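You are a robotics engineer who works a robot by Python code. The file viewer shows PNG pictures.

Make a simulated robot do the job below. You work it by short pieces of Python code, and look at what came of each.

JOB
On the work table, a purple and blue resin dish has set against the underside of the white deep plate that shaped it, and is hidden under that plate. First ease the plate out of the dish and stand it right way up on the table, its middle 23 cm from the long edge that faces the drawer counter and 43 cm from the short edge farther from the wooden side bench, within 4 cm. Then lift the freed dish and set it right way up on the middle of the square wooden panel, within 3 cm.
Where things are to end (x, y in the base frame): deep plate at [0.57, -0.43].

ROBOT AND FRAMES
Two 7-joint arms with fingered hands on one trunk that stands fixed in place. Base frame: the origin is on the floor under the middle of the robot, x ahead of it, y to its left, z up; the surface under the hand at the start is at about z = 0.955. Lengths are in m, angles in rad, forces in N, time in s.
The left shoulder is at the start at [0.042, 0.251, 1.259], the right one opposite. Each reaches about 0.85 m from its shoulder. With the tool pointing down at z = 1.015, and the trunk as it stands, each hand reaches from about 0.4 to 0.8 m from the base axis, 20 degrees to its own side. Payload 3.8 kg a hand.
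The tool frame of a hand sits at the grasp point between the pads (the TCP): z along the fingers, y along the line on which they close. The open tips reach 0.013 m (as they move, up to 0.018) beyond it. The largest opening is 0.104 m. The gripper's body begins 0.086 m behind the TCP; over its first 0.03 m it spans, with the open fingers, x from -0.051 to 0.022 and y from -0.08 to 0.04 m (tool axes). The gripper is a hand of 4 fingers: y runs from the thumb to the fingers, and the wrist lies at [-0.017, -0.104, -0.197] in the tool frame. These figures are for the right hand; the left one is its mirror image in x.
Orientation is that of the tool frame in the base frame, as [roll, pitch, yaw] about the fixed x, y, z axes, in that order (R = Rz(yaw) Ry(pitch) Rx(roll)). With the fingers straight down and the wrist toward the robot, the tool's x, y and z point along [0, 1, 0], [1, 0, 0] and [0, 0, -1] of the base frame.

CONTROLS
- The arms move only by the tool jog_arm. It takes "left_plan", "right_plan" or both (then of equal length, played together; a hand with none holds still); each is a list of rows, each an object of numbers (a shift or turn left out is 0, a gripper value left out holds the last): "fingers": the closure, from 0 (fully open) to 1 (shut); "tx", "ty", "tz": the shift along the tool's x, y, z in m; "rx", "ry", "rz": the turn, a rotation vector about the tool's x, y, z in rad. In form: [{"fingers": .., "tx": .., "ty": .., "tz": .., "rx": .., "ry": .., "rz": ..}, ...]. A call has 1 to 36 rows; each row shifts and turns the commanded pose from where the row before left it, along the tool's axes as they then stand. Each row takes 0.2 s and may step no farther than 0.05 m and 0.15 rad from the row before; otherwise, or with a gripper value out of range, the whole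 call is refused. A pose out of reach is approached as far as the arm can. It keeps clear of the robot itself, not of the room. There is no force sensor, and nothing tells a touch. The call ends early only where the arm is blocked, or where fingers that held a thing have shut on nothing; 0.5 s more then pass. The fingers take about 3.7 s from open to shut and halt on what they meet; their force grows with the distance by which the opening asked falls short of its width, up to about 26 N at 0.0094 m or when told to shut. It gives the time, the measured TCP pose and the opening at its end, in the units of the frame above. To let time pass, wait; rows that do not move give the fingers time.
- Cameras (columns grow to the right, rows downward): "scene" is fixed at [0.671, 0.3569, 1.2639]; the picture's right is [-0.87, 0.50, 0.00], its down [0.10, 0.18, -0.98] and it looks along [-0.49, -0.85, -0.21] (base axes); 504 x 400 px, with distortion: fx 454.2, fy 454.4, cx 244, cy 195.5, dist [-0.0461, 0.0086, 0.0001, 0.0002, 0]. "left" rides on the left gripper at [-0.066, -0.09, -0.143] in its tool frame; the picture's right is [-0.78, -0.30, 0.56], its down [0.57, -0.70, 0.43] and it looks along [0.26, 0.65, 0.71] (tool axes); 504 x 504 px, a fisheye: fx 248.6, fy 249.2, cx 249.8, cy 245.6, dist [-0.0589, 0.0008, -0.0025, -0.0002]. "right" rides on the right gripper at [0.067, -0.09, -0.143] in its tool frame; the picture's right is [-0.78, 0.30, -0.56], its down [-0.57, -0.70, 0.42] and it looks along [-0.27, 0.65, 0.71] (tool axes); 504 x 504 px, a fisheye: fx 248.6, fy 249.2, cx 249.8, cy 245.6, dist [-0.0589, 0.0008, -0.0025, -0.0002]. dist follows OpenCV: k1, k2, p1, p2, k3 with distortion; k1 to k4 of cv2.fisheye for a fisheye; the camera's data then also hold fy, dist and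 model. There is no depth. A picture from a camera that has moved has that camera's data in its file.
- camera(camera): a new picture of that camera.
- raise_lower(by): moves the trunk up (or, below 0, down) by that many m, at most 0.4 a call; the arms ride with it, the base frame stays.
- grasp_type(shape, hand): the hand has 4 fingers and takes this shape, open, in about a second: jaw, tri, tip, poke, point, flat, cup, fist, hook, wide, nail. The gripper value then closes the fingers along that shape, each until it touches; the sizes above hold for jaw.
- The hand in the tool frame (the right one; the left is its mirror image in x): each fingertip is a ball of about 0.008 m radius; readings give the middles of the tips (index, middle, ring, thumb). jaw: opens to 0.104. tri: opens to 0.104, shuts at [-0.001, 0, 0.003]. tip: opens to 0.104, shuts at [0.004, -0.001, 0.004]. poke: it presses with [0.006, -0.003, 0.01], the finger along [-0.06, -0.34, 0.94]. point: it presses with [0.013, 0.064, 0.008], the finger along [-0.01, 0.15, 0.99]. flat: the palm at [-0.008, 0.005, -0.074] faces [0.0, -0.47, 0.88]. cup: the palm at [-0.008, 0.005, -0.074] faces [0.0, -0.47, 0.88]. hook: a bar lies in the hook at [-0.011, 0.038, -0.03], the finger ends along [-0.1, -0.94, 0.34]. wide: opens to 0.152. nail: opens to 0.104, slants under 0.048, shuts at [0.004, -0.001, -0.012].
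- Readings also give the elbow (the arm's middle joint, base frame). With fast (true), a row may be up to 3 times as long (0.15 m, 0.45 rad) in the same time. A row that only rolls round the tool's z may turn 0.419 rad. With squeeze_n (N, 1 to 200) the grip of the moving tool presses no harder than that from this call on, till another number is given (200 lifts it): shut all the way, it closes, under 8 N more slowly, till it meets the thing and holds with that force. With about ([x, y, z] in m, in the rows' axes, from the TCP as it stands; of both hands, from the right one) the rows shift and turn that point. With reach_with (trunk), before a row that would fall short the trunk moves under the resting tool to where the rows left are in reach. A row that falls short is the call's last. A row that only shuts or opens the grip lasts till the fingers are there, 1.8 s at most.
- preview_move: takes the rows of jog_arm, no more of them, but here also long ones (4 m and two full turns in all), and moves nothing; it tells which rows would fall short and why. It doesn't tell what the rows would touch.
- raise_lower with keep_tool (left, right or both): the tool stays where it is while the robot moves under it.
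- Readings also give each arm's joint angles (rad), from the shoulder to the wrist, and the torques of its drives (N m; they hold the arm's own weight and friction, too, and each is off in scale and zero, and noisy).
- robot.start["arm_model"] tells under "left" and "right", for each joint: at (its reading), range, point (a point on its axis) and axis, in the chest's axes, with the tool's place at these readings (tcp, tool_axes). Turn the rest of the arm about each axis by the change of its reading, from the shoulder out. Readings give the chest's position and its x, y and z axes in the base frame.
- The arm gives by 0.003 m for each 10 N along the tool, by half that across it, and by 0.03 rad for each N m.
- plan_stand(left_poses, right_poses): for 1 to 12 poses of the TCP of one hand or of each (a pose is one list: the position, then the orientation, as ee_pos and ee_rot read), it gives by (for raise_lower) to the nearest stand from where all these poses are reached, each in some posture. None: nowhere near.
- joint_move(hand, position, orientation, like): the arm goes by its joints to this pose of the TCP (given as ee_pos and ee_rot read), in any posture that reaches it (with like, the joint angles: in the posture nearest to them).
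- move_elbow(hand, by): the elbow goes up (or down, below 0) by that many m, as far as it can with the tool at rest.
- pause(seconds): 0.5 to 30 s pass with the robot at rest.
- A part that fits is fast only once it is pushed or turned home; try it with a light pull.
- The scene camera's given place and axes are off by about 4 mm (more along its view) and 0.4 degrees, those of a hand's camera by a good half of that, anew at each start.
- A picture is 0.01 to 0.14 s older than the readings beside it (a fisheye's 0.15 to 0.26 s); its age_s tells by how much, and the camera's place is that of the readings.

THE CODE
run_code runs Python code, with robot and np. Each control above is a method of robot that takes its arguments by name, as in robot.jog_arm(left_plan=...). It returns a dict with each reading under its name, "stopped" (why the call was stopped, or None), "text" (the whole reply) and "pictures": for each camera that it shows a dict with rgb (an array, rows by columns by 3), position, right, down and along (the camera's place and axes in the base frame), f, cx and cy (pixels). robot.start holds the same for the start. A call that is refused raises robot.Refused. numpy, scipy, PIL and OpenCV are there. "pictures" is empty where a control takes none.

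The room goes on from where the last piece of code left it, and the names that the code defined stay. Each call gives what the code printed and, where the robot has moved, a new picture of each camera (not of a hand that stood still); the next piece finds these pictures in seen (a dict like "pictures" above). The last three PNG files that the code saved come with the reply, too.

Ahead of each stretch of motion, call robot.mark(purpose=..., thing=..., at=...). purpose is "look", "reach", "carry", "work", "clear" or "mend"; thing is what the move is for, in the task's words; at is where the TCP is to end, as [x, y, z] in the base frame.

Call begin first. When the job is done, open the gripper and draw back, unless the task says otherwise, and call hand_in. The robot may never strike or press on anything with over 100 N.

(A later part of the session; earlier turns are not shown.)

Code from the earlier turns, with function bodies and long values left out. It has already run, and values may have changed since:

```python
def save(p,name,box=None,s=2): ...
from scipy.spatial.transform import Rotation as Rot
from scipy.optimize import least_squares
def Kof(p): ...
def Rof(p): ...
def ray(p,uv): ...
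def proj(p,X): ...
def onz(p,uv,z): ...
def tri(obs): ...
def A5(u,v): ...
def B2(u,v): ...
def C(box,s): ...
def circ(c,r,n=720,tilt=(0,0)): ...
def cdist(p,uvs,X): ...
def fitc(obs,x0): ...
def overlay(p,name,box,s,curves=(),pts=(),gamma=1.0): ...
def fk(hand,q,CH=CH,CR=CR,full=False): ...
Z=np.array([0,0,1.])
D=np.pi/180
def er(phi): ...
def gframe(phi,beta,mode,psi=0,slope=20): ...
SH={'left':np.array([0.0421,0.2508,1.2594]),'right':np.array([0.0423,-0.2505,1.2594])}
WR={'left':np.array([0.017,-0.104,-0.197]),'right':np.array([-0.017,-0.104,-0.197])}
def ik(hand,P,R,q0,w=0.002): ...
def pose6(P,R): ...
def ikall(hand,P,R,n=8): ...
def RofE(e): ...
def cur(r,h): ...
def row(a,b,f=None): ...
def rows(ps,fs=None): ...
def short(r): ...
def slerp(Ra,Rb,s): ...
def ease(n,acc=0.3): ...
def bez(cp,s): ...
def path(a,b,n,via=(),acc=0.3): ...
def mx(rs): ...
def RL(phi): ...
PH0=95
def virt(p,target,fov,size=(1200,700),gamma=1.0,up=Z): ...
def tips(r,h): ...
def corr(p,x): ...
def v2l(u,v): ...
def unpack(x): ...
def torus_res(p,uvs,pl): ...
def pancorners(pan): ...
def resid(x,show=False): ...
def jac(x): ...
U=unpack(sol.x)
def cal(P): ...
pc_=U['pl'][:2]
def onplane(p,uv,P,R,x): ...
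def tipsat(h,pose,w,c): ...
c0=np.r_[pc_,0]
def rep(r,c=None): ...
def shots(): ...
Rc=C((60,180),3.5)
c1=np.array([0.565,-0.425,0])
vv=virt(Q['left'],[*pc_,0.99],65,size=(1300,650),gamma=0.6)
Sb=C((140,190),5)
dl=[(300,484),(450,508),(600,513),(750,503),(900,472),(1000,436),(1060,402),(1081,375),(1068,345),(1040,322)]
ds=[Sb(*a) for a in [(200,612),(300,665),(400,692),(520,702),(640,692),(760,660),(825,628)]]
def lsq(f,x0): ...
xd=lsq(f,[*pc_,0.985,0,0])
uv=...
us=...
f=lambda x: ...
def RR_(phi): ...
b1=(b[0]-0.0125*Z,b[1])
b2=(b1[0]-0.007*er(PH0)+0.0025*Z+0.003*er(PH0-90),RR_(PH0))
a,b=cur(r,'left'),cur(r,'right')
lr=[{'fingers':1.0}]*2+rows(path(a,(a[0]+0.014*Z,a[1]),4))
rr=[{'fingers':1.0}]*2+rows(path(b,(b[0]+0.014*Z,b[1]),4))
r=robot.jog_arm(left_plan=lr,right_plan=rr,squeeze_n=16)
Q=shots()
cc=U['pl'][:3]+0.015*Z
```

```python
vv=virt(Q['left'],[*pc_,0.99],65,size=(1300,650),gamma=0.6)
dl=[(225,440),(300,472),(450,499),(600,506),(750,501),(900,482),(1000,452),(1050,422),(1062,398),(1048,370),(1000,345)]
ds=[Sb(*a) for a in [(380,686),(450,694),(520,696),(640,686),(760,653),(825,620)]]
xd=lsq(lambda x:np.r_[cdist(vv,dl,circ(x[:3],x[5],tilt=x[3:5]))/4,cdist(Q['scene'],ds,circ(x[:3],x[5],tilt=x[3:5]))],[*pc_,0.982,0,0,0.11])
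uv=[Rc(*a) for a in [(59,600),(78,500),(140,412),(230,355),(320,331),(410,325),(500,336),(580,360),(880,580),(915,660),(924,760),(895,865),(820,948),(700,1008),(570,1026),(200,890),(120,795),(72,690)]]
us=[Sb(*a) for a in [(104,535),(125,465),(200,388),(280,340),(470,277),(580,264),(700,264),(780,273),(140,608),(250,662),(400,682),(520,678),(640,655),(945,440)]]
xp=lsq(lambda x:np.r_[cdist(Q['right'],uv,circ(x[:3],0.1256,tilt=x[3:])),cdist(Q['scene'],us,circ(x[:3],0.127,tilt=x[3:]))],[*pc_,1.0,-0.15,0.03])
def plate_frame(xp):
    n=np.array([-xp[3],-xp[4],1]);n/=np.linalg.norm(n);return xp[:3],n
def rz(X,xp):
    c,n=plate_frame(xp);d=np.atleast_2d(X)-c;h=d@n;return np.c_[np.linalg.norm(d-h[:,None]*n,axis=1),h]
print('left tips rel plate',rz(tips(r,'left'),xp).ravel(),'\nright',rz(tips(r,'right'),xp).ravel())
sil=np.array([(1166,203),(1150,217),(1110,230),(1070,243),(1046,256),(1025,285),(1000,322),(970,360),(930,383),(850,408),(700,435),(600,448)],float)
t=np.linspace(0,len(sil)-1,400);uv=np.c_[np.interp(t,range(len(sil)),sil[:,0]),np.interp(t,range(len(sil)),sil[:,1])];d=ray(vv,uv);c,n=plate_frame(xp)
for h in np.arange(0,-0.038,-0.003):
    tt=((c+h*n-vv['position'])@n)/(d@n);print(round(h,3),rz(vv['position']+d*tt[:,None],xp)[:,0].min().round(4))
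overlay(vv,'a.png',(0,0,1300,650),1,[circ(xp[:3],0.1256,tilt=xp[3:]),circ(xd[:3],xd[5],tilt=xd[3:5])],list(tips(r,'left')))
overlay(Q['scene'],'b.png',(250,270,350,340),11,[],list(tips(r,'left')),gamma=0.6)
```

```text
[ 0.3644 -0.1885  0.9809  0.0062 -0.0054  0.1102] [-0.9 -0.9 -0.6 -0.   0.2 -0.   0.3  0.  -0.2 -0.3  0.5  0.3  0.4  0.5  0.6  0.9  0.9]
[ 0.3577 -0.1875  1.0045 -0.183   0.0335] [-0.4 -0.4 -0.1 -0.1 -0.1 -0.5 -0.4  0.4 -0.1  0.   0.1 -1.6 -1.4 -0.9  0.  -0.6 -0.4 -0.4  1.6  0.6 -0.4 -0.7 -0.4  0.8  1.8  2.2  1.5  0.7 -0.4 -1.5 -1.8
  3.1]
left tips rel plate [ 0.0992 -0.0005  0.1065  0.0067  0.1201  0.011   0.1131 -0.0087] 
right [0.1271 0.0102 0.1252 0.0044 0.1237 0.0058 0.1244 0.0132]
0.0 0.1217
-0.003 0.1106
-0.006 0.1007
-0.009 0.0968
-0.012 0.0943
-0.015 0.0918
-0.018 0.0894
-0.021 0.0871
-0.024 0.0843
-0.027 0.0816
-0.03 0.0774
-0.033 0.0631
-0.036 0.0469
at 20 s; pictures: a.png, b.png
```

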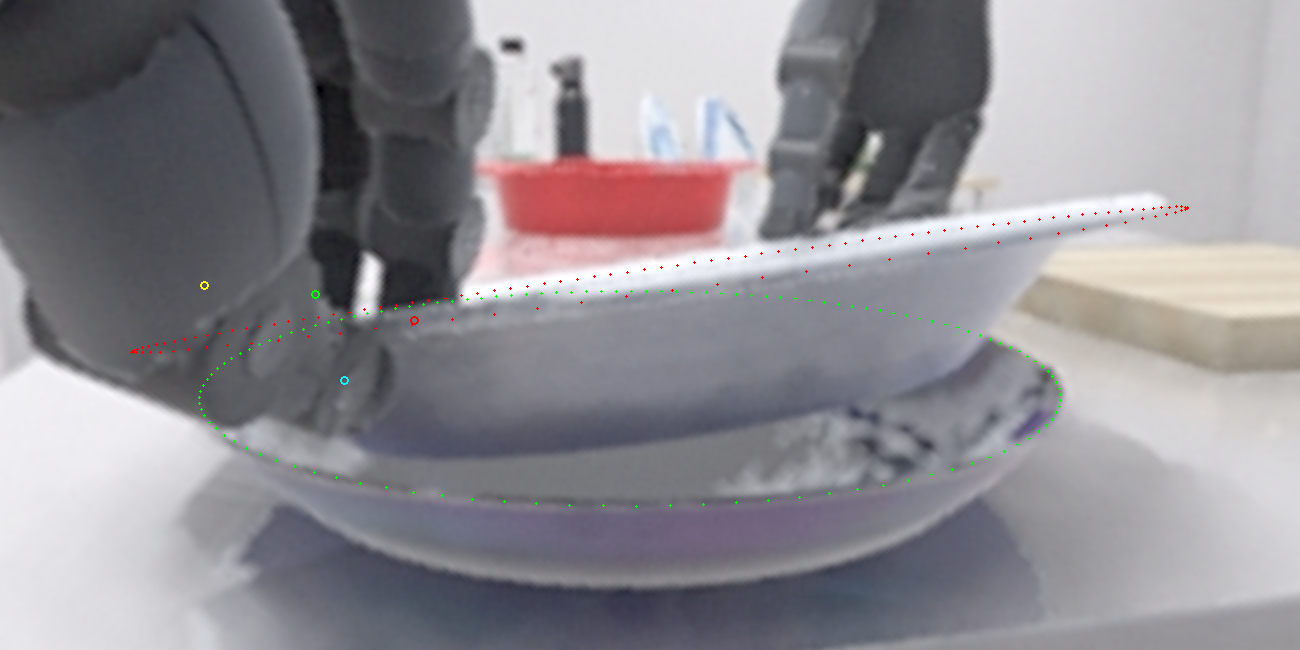

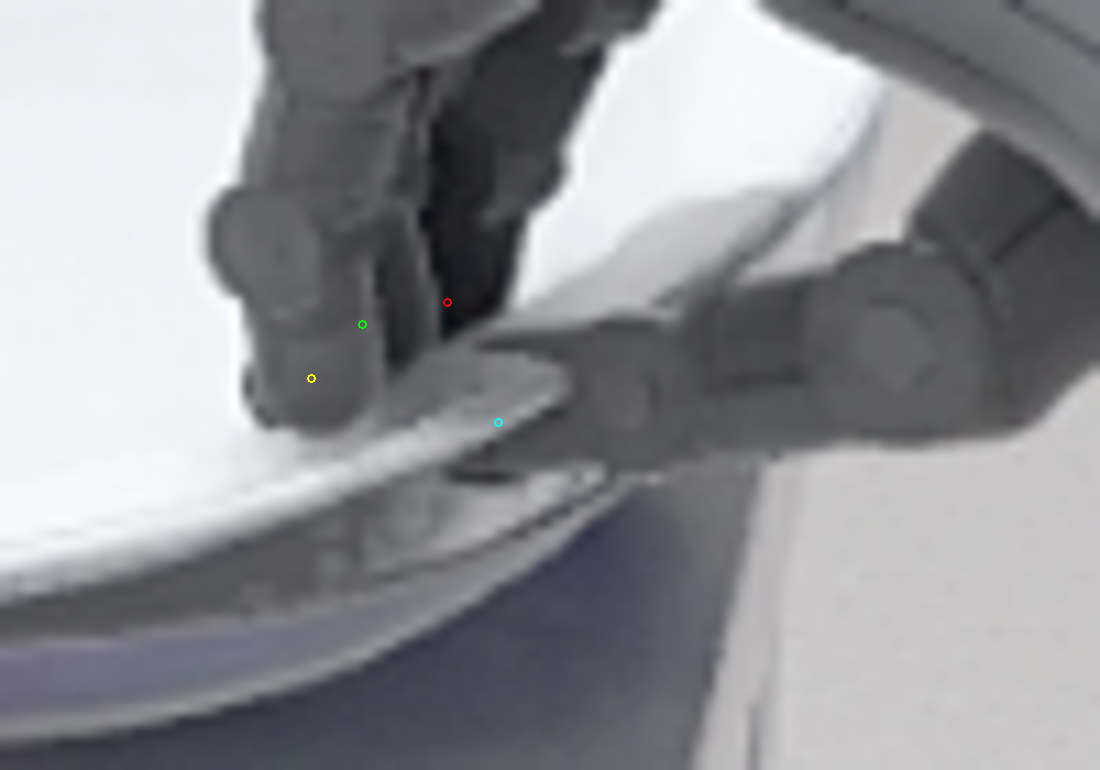

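```python
b=cur(r,'right');Rr_=b[1]
tg=np.array([0.371,-0.2988,0.998])
robot.mark(purpose='mend',thing='white deep plate',at=list(map(float,tg)))
e=-er(PH0)
b1=(b[0]+0.005*e,Rr_)
pp=path(b,b1,4)+path(b1,(tg,Rr_),6,via=[tg+0.017*e])[1:]
fs=[0.9,0.76,0.76,0.76]+[0.76]*6
r=robot.jog_arm(right_plan=rows(pp,fs)[:4]+[{'fingers':0.75}]+rows(pp,[0.75]*10)[4:]);rep(r,c0)
Q=shots();ring=circ(xp[:3],0.1256,tilt=xp[3:]);dring=circ(xd[:3],xd[5],tilt=xd[3:5])
print('right rel plate',rz(tips(r,'right'),xp).ravel())
overlay(virt(Q['left'],[*pc_,0.99],65,size=(1300,650),gamma=0.6),'a.png',(0,0,1300,650),1,[ring,dring])
overlay(Q['scene'],'b.png',(140,190,380,350),5,[ring],gamma=0.7)
overlay(Q['right'],'c.png',(60,180,360,480),3.5,[ring])
```

```text
t 23.0 stopped None
left [0.3507, -0.0779, 1.0068] [2.405, -0.118, 0.413] w 0.0064 
  q [1.107, 0.625, -1.705, 2.265, -0.342, -0.565, 1.25] 
  tau [14.41, 0.99, 7.47, 3.58, -0.34, 0.18, 0.17] 
  tips [[-0.0075, 0.01, 0.0032], [0.0118, 0.0116, 0.0017], [0.0306, 0.0079, -0.0014], [0.0, -0.0053, 0.0019]]
  r,z [0.1024 1.0102 0.109  1.0147 0.1224 1.0167 0.1166 1.0019]
right [0.3724, -0.2987, 0.9972] [-2.405, -0.059, -0.076] w 0.0256 
  q [0.972, 1.36, -1.023, 2.279, 1.412, -1.473, 2.525] 
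  tau [8.05, 5.59, 6.89, -0.29, -0.08, 0.26, 0.09] 
  tips [[0.0088, 0.0204, 0.0037], [-0.0114, 0.0216, 0.0038], [-0.0306, 0.0209, -0.0001], [0.0007, -0.0211, 0.0039]]
  r,z [0.1224 0.9813 0.12   0.9792 0.1221 0.9815 0.0901 1.0085]
right rel plate [ 0.128  -0.0145  0.1248 -0.0202  0.1258 -0.0215  0.094   0.0099]
at 23 s; pictures: scene, right, a.png, b.png, c.png
```

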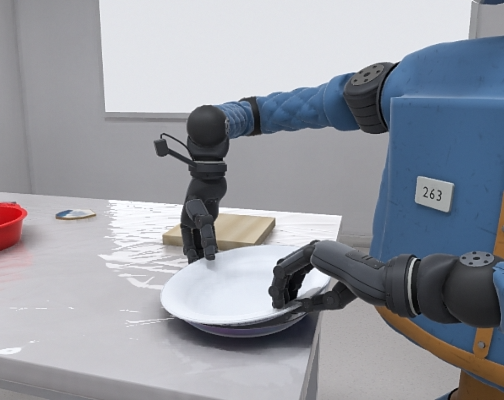

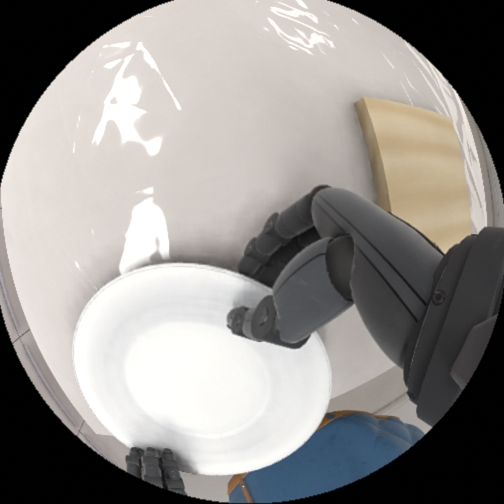

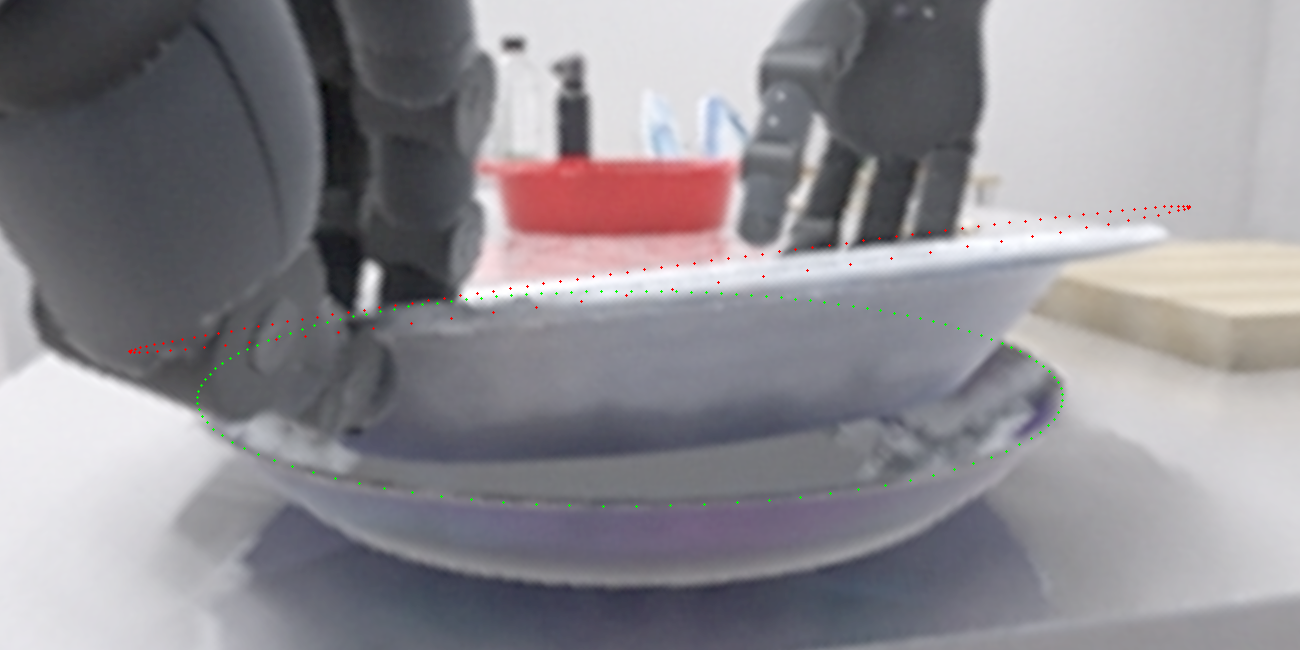

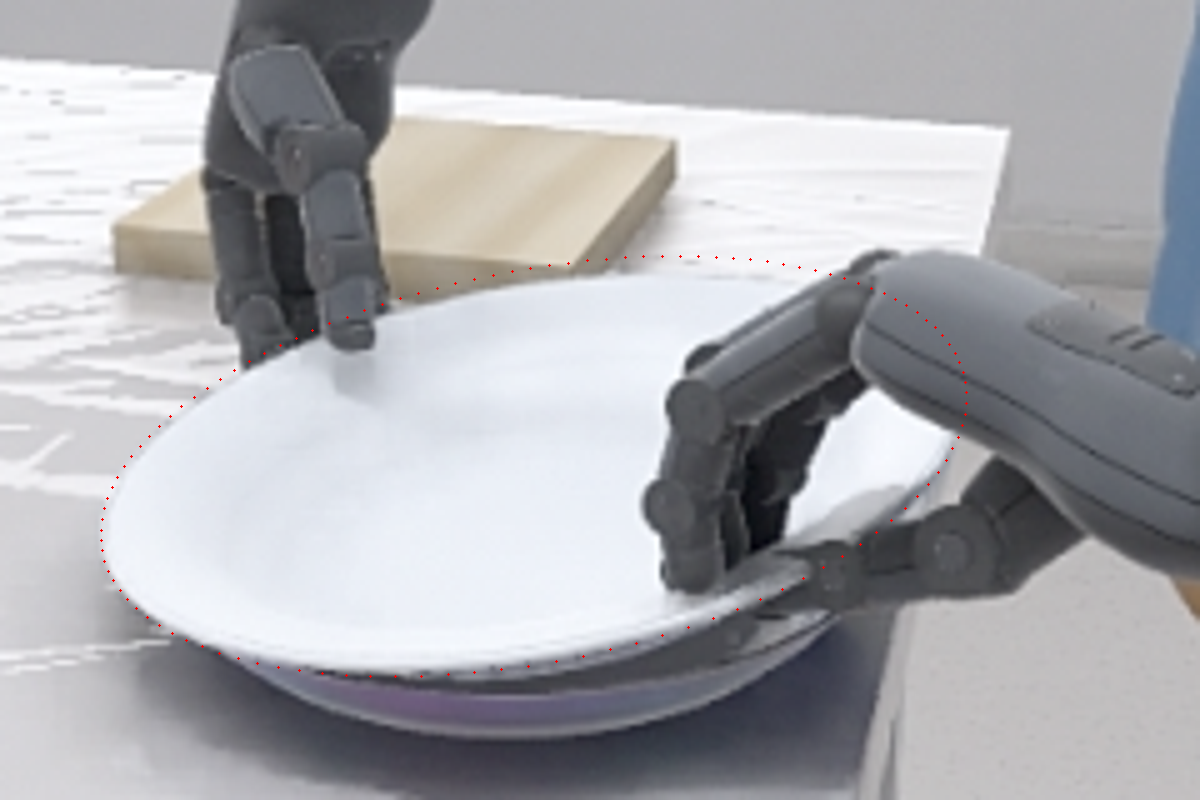

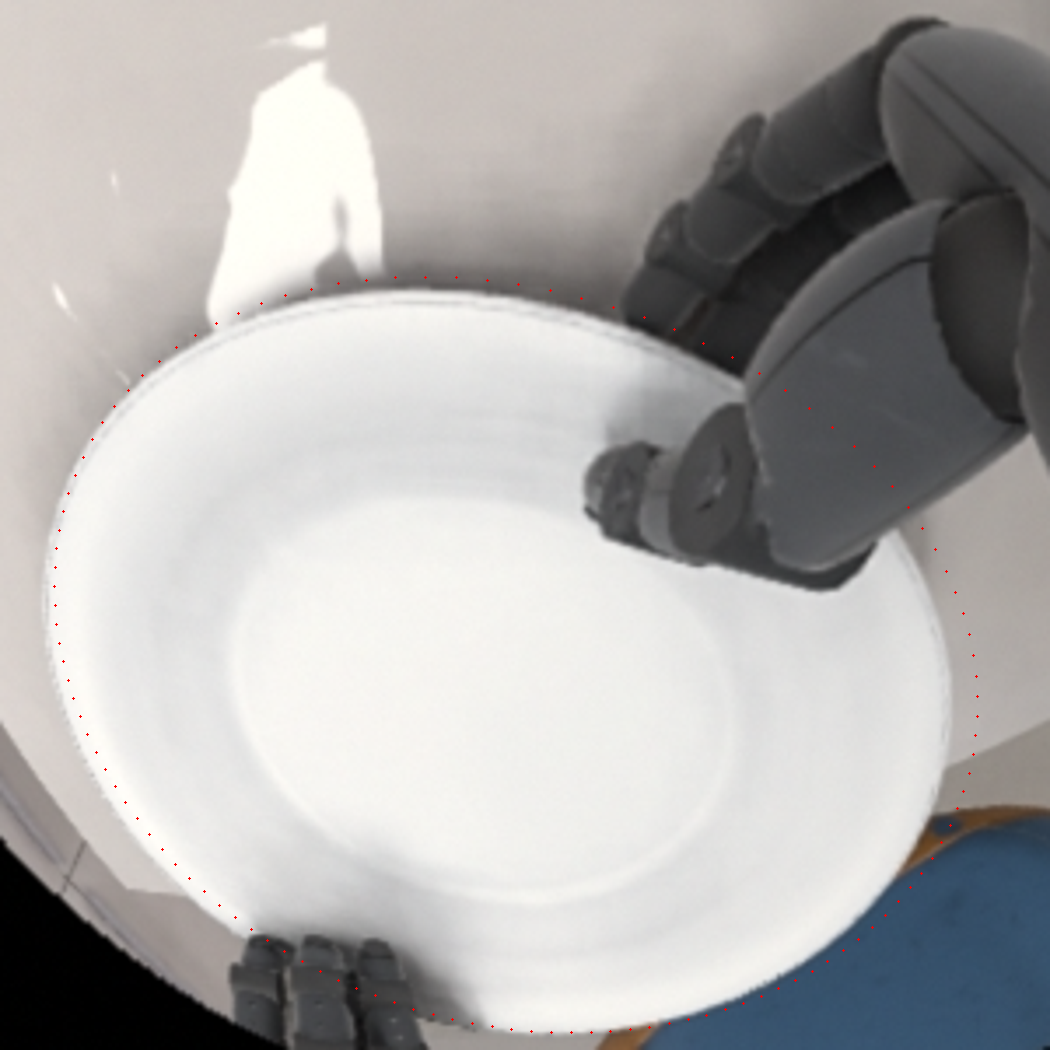

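```python
vv=virt(Q['left'],[*pc_,0.99],65,size=(1300,650),gamma=0.6)
uv=[Rc(*a) for a in [(43,590),(62,485),(120,397),(215,330),(320,297),(420,288),(520,296),(620,322),(720,368),(900,540),(935,610),(951,700),(935,810),(880,905),(770,990),(660,1025),(560,1033),(190,888),(110,795),(58,690)]]
us=[Sb(*a) for a in [(104,530),(128,462),(200,395),(280,352),(470,295),(580,278),(700,275),(780,281),(140,602),(250,655),(400,678),(520,673),(640,652),(948,445)]]
ul=[(1168,233),(1100,250),(950,275),(700,305),(500,322)]
xp=lsq(lambda x:np.r_[cdist(Q['right'],uv,circ(x[:3],0.1256,tilt=x[3:])),cdist(Q['scene'],us,circ(x[:3],0.1265,tilt=x[3:])),cdist(vv,ul,circ(x[:3],0.1256,tilt=x[3:]))/5],[0.36,-0.187,1.0,-0.13,0.06])
print('right rel plate',rz(tips(r,'right'),xp).ravel(),'TCP',rz(cur(r,'right')[0],xp));print('left',rz(tips(r,'left'),xp).ravel(),rz(cur(r,'left')[0],xp))
P,R=cur(r,'right');X=P+np.array([[0.0073,0.0048,0.004],[-0.0113,0.0057,0.0025],[-0.0302,0.0035,0.0003],[0,-0.01,0.002]])@R.T
print('closed rel plate',rz(X,xp).ravel(),'\nrel dish',rz(X,xd).ravel())
```

```text
[ 0.3593 -0.1836  1.0034 -0.1512  0.0456] [-0.2 -0.4  0.1  0.3  0.3 -0.1 -0.7 -0.9 -0.6  1.3  1.1  1.3  0.2 -1.2 -2.1 -1.4 -0.7  0.7  0.6 -0.1  1.4  0.2 -0.5 -0.4  0.1  0.   0.1 -0.1  1.7  1.1 -0.2
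 -0.6 -0.9  3.8  0.4  0.1 -0.7 -0.9 -0.2]
right rel plate [ 0.1315 -0.0128  0.1287 -0.0179  0.1301 -0.0185  0.0974  0.0116] TCP [[0.116 0.001]]
left [ 0.0948  0.0007  0.1017  0.0074  0.1152  0.0111  0.1085 -0.0077] [[ 0.1061 -0.0027]]
closed rel plate [ 0.1189 -0.0035  0.1173 -0.0068  0.1166 -0.0078  0.107   0.0058] 
rel dish [0.1128 0.0098 0.112  0.0094 0.1125 0.0115 0.1019 0.0209]
at 23 s; pictures: none, as the robot has not moved
```

```python
b=cur(r,'right');b1=(b[0]+0.005*er(PH0)+0.001*Z,b[1]);b2=(b1[0]+0.009*Z,b[1])
rr=rows(path(b,b1,2),[0.78,0.82])+[{'fingers':1.0}]*2+rows(path(b1,b2,3))
r=robot.jog_arm(right_plan=rr,squeeze_n=18);rep(r,c0)
Q=shots();ring=circ(xp[:3],0.1256,tilt=xp[3:])
overlay(virt(Q['left'],[*pc_,0.99],65,size=(1300,650),gamma=0.6),'a.png',(0,0,1300,650),1,[dring])
overlay(Q['scene'],'b.png',(140,190,380,350),5,[],gamma=0.7)
overlay(Q['right'],'c.png',(60,180,360,480),3.5,[])
```

```text
t 27.1 stopped None
left [0.3505, -0.0781, 1.0069] [2.406, -0.116, 0.414] w 0.0043 
  q [1.103, 0.625, -1.703, 2.265, -0.344, -0.562, 1.253] 
  tau [14.2, 1.43, 7.4, 3.55, -0.43, 0.07, 0.05] 
  tips [[-0.0071, 0.0108, 0.0043], [0.0107, 0.0121, 0.0033], [0.0295, 0.0062, -0.0015], [0.0, -0.0053, 0.0019]]
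  r,z [0.1011 1.0101 0.1071 1.0138 0.1228 1.0156 0.1164 1.002 ]
right [0.3708, -0.2937, 1.0066] [-2.402, -0.057, -0.079] w 0.0059 
  q [0.99, 1.347, -1.007, 2.29, 1.433, -1.501, 2.546] 
  tau [8.32, 5.24, 7.2, -0.13, -0.17, 0.22, 0.06] 
  tips [[0.0086, 0.0113, 0.0043], [-0.0112, 0.0081, 0.0031], [-0.03, 0.0048, -0.0005], [0.0009, -0.0059, 0.0013]]
  r,z [0.1101 0.9963 0.1054 0.9982 0.1057 1.002  0.0978 1.0097]
at 27 s; pictures: scene, right, a.png, b.png, c.png
```

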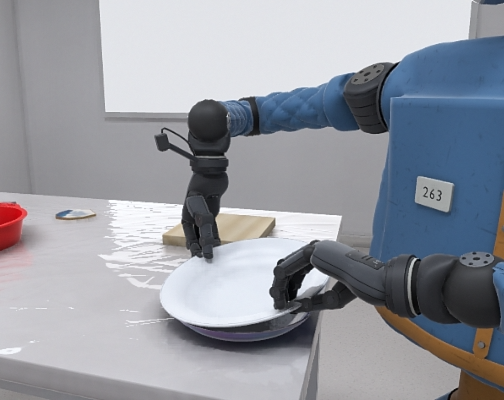

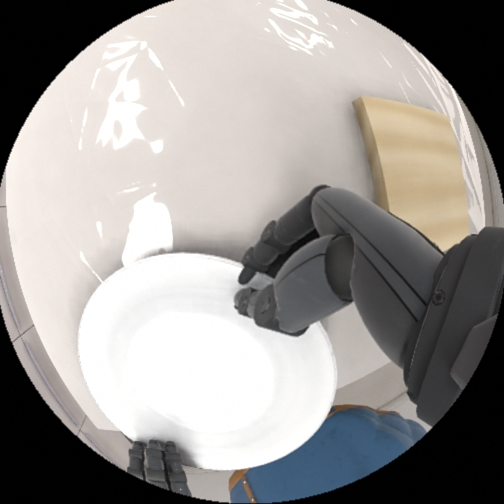

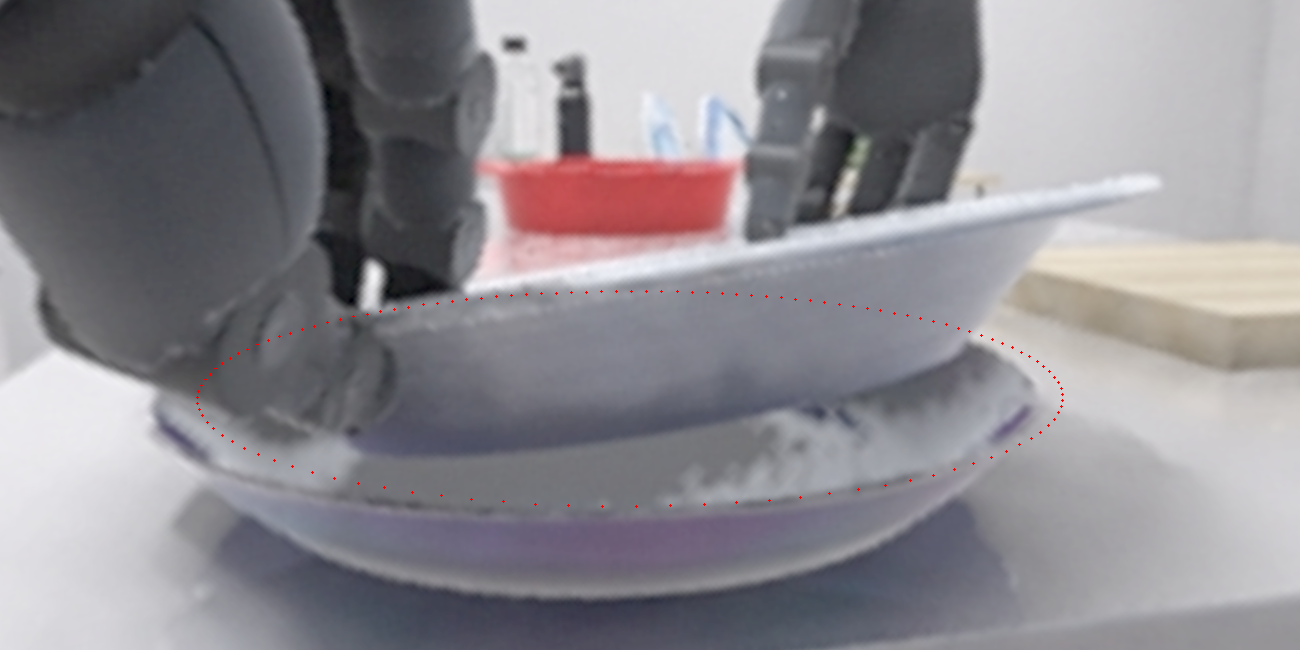

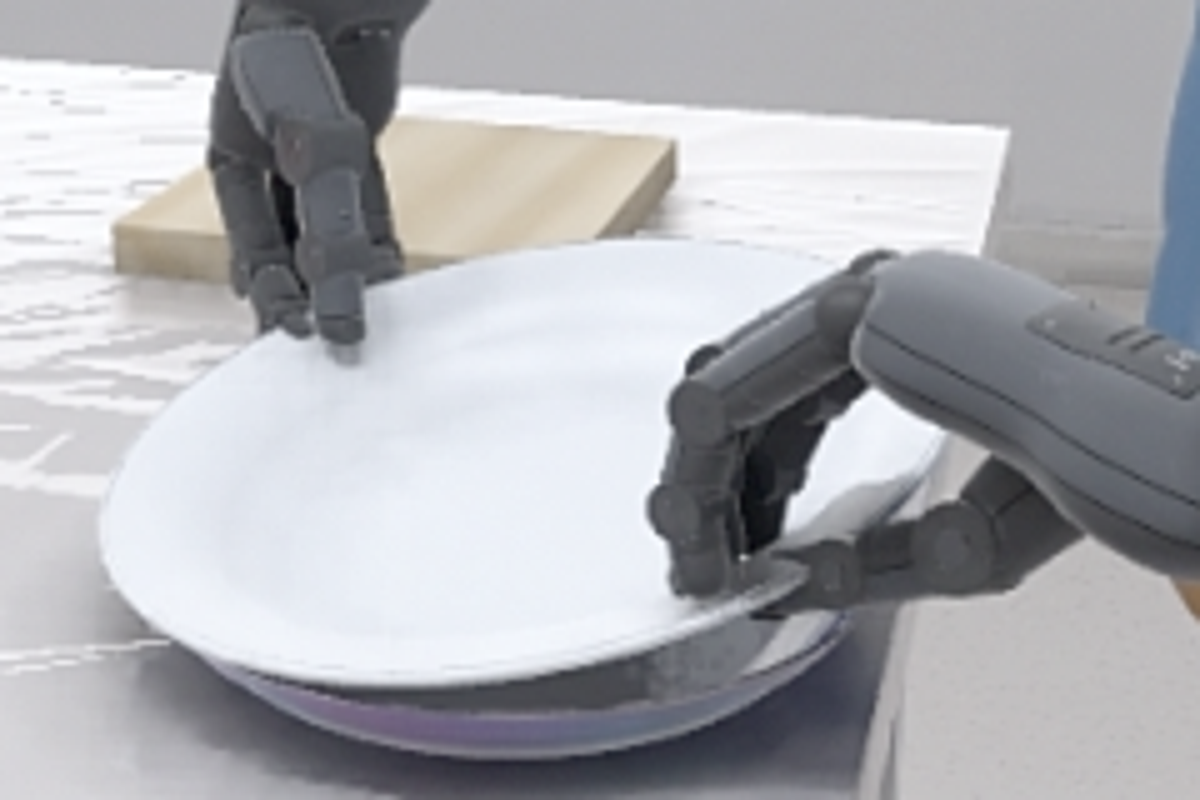

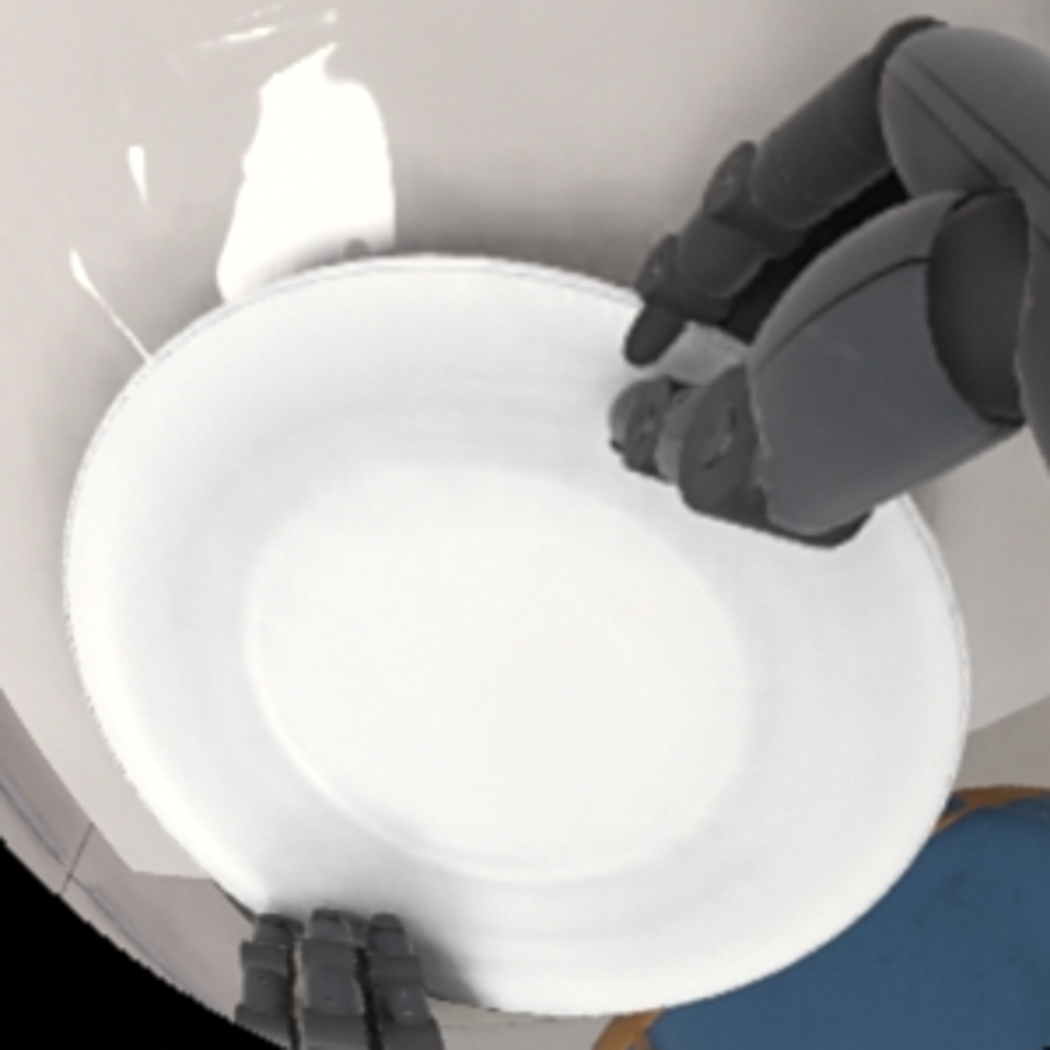

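```python
def rigid(a,b,M1,gam=0,yaw=0):
    M=(a[0]+b[0])/2;u=(a[0]-b[0]);u/=np.linalg.norm(u)
    G=Rot.from_rotvec(Z*yaw*D).as_matrix()@Rot.from_rotvec(-u*gam*D).as_matrix()
    return (M1+G@(a[0]-M),G@a[1]),(M1+G@(b[0]-M),G@b[1])
def rpath(a,b,M1,n,gam=0,yaw=0,via=(),acc=0.3):
    M=(a[0]+b[0])/2;o=[(a,b)]+[rigid(a,b,bez([M,*via,M1],s),gam*s,yaw*s) for s in ease(n,acc)]
    return [x[0] for x in o],[x[1] for x in o]
a,b=cur(r,'left'),cur(r,'right');M=(a[0]+b[0])/2
for yaw in (0,3,6,9):
    s1=rigid(a,b,M+0.035*Z,8);s2=rigid(a,b,np.array([0.57,-0.43,1.03]),8,yaw);s3=rigid(a,b,np.array([0.57,-0.43,0.985]),8,yaw)
    print(yaw,[round(np.linalg.norm(p[0]+p[1]@WR[h]-SH[h]),3) for p,h in zip(s3,('left','right'))],short(robot.preview_move(left_plan=rows([a,s1[0],s2[0],s3[0]]),right_plan=rows([b,s1[1],s2[1],s3[1]]))))
print('left camera at goal',s3[0][0]+s3[0][1]@[-0.066,-0.09,-0.143])
robot.mark(purpose='carry',thing='white deep plate',at=list(map(float,s3[1][0])))
pl,pr=rpath(a,b,M+0.03*Z,7,gam=8)
r=robot.jog_arm(left_plan=rows(pl),right_plan=rows(pr));rep(r,c0)
Q=shots()
overlay(virt(Q['left'],[*pc_,1.0],65,size=(1300,650),gamma=0.6),'a.png',(0,0,1300,650),1,[dring])
overlay(Q['scene'],'b.png',(140,180,380,350),5,[],gamma=0.7)
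overlay(Q['right'],'c.png',(60,180,360,480),3.5,[])
```

```text
0 [np.float64(0.609), np.float64(0.59)] every row is in reach
3 [np.float64(0.602), np.float64(0.598)] every row is in reach
6 [np.float64(0.596), np.float64(0.607)] every row is in reach
9 [np.float64(0.59), np.float64(0.615)] every row is in reach
left camera at goal [ 0.3916 -0.2275  1.006 ]
t 29.0 stopped None
left [0.3512, -0.0776, 1.037] [2.36, -0.254, 0.419] w 0.0044 
  q [1.164, 0.623, -1.721, 2.332, -0.379, -0.637, 1.185] 
  tau [15.38, 2.7, 7.5, 3.14, -0.41, -0.18, -0.01] 
  tips [[-0.0081, 0.0113, 0.0038], [0.0113, 0.0128, 0.002], [0.0295, 0.0062, -0.0015], [0.0002, -0.004, 0.0024]]
  r,z [0.1012 1.0401 0.1079 1.0472 0.1229 1.0497 0.1157 1.0327]
right [0.3708, -0.2929, 1.0375] [-2.386, -0.192, -0.075] w 0.0049 
  q [1.004, 1.44, -0.962, 2.398, 1.403, -1.422, 2.573] 
  tau [6.54, 6.63, 7.03, -0.8, -0.72, 0.1, 0.13] 
  tips [[0.0086, 0.0099, 0.0043], [-0.0112, 0.0081, 0.0031], [-0.03, 0.0048, -0.0005], [0.0009, -0.0059, 0.0013]]
  r,z [0.1084 1.0294 0.1046 1.0277 0.1049 1.0289 0.097  1.0407]
at 29 s; pictures: scene, right, left, a.png, b.png, c.png
```

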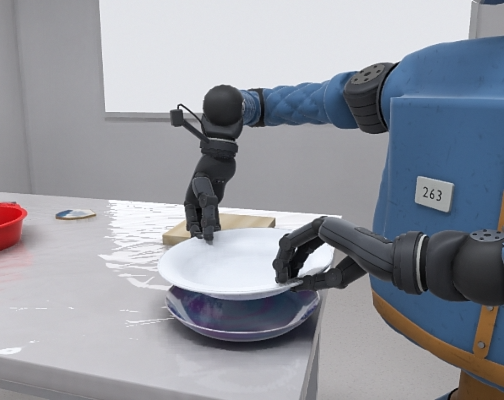

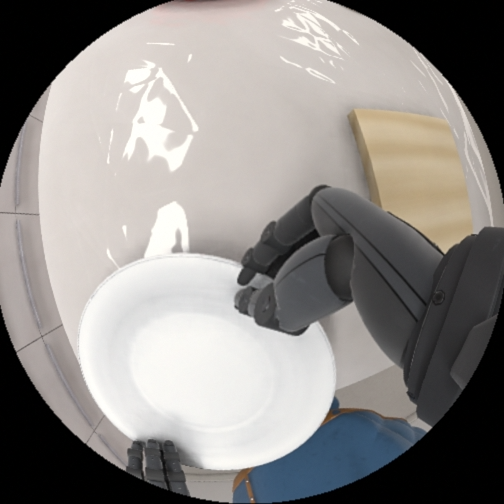

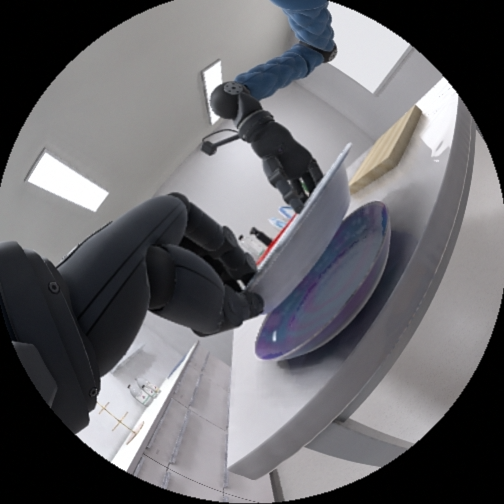

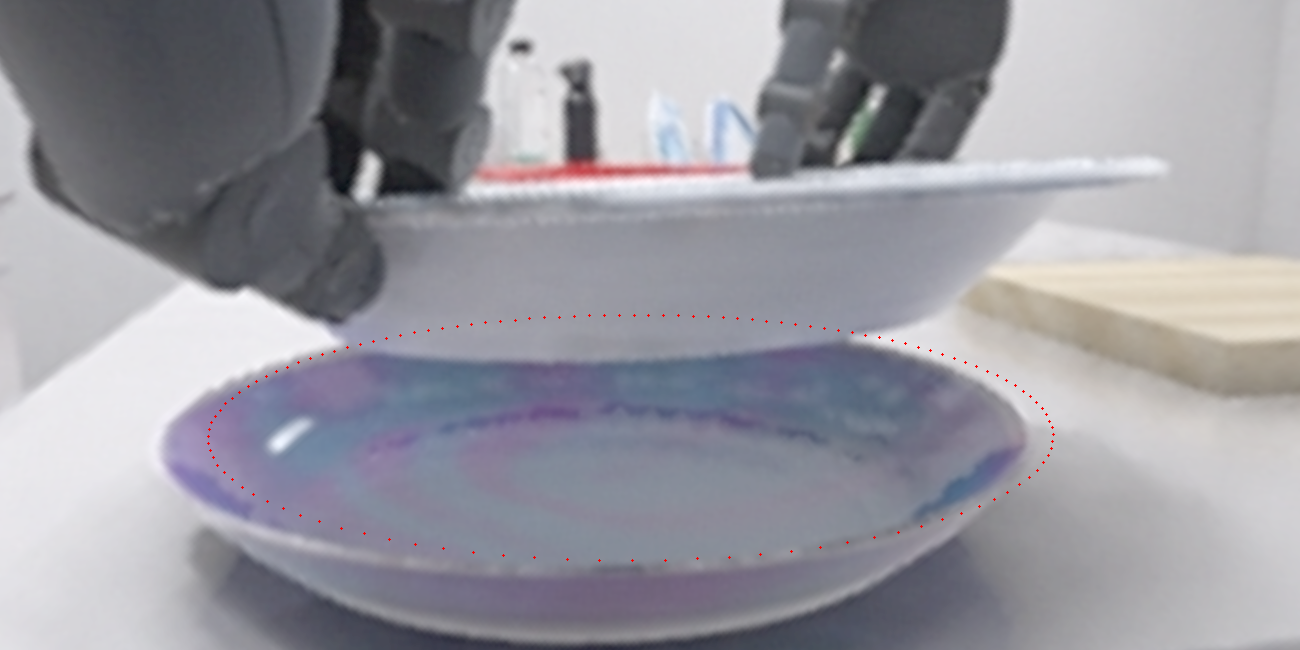

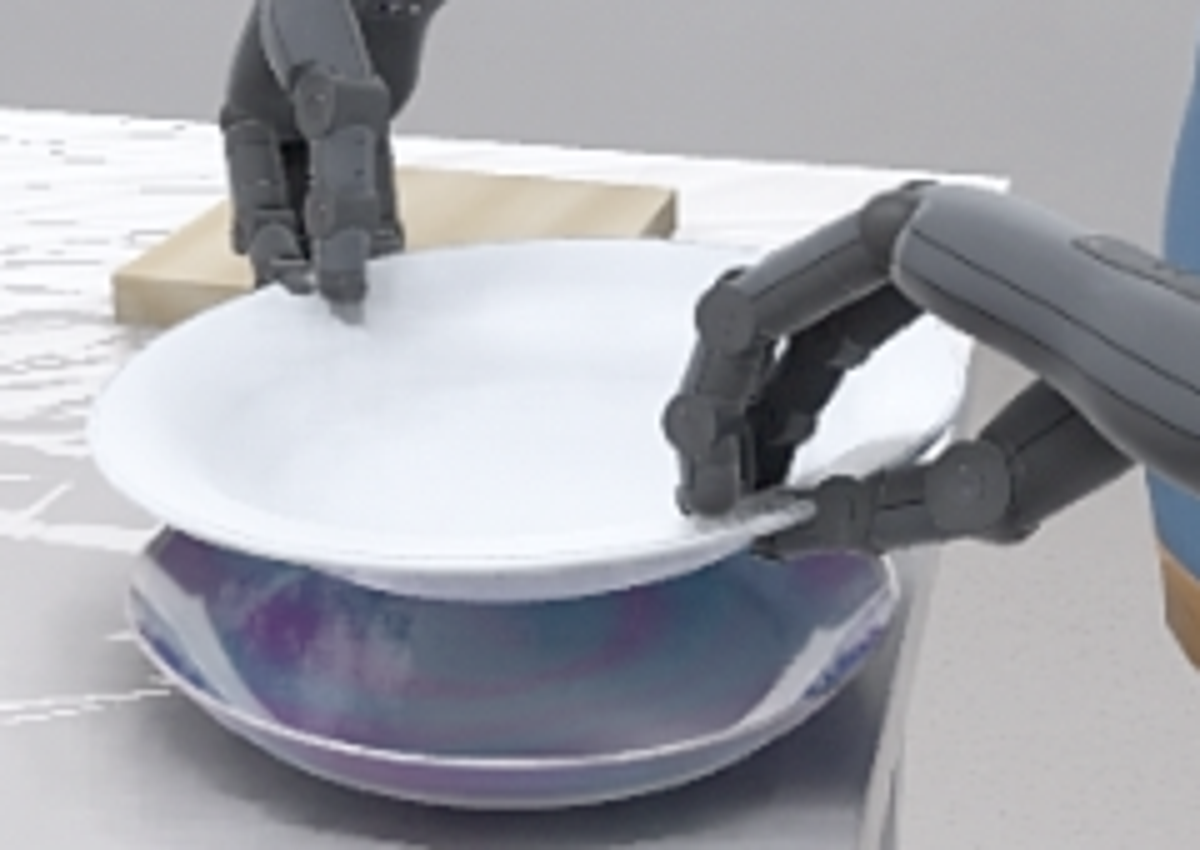

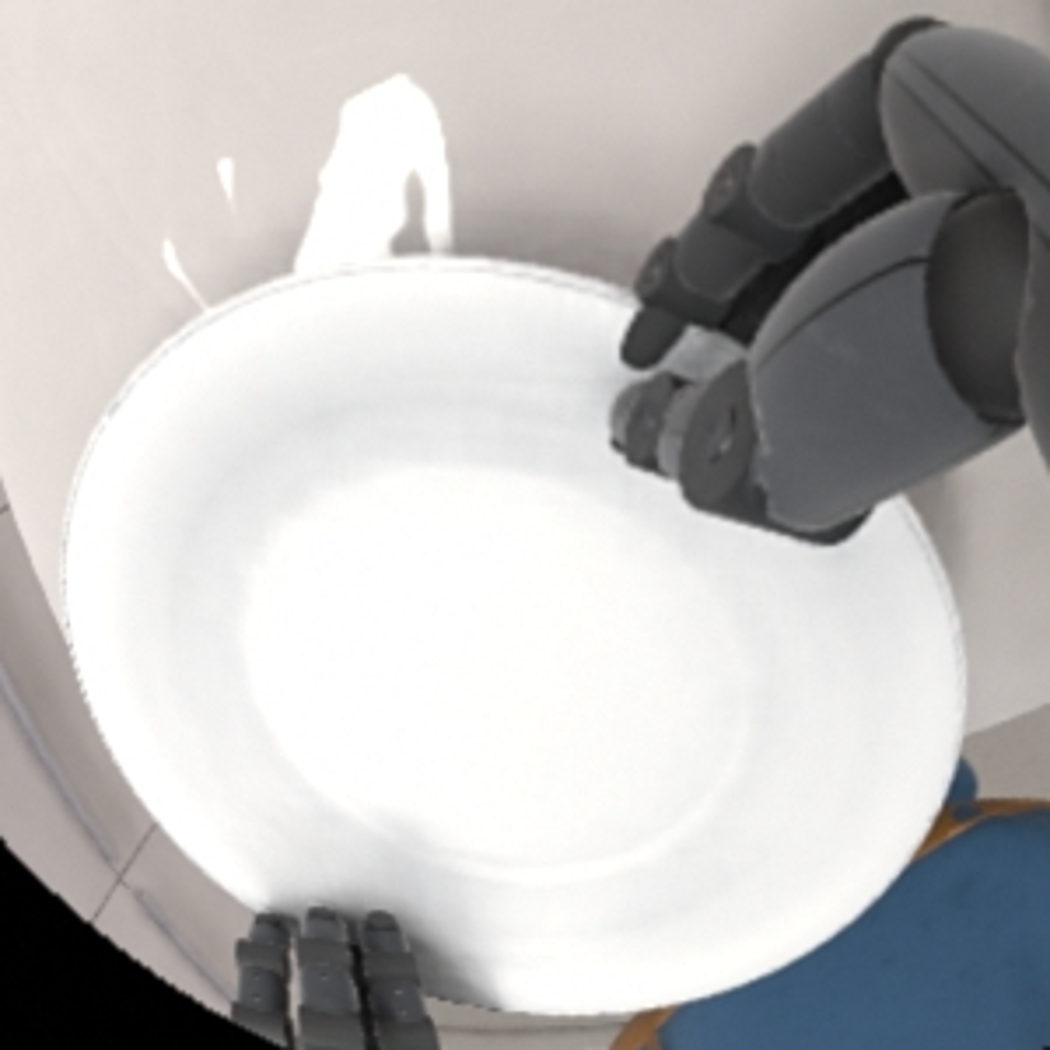

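```python
Qd=Q
a,b=cur(r,'left'),cur(r,'right');M=(a[0]+b[0])/2
G=np.array([0.568,-0.428,1.005])
pl,pr=rpath(a,b,G,22,gam=0,yaw=3,via=[M+[0.07,-0.08,0.008],G+[-0.04,0.047,0.032]])
print(mx(rows(pl)),mx(rows(pr)))
pv=robot.preview_move(left_plan=rows(pl),right_plan=rows(pr));print(short(pv))
if 'every row is in reach' in pv['text']:
    r=robot.jog_arm(left_plan=rows(pl),right_plan=rows(pr));rep(r,G)
    Q=shots()
    overlay(virt(Q['left'],G-0.01*Z,65,size=(1300,650),gamma=0.6),'a.png',(0,0,1300,650),1,[])
    overlay(Q['scene'],'b.png',(0,150,380,370),3.5,[],gamma=0.7)
    overlay(Q['right'],'c.png',(60,180,360,480),3.5,[])
```

```text
(np.float64(0.023374279124703273), np.float64(0.0033946482504408704)) (np.float64(0.023787010866569248), np.float64(0.003394648250440845))
every row is in reach
t 34.5 stopped None
left [0.5521, -0.3219, 1.0047] [2.359, -0.254, 0.466] w 0.0032 
  q [1.157, -0.293, -1.475, 0.853, -0.386, -0.086, 1.218] 
  tau [20.3, -5.4, 6.46, 3.25, 0.1, 0.02, 0.02] 
  tips [[-0.0081, 0.0113, 0.0038], [0.0113, 0.0128, 0.002], [0.0295, 0.0062, -0.0015], [0.0002, -0.004, 0.0024]]
  r,z [0.0944 1.0078 0.1008 1.0149 0.1158 1.0174 0.1088 1.0004]
right [0.5823, -0.5365, 1.0055] [-2.382, -0.197, -0.029] w 0.0041 
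  q [1.264, 0.99, -0.988, 0.866, 1.388, -1.468, 1.393] 
  tau [14.13, 4.48, 6.16, 1.29, 0.18, 0.45, 0.09] 
  tips [[0.0086, 0.0099, 0.0043], [-0.0105, 0.0079, 0.0031], [-0.03, 0.0048, -0.0005], [0.0009, -0.0059, 0.0013]]
  r,z [0.1157 0.9974 0.112  0.9959 0.1124 0.9967 0.1044 1.0087]
at 35 s; pictures: scene, right, left, a.png, b.png, c.png
```

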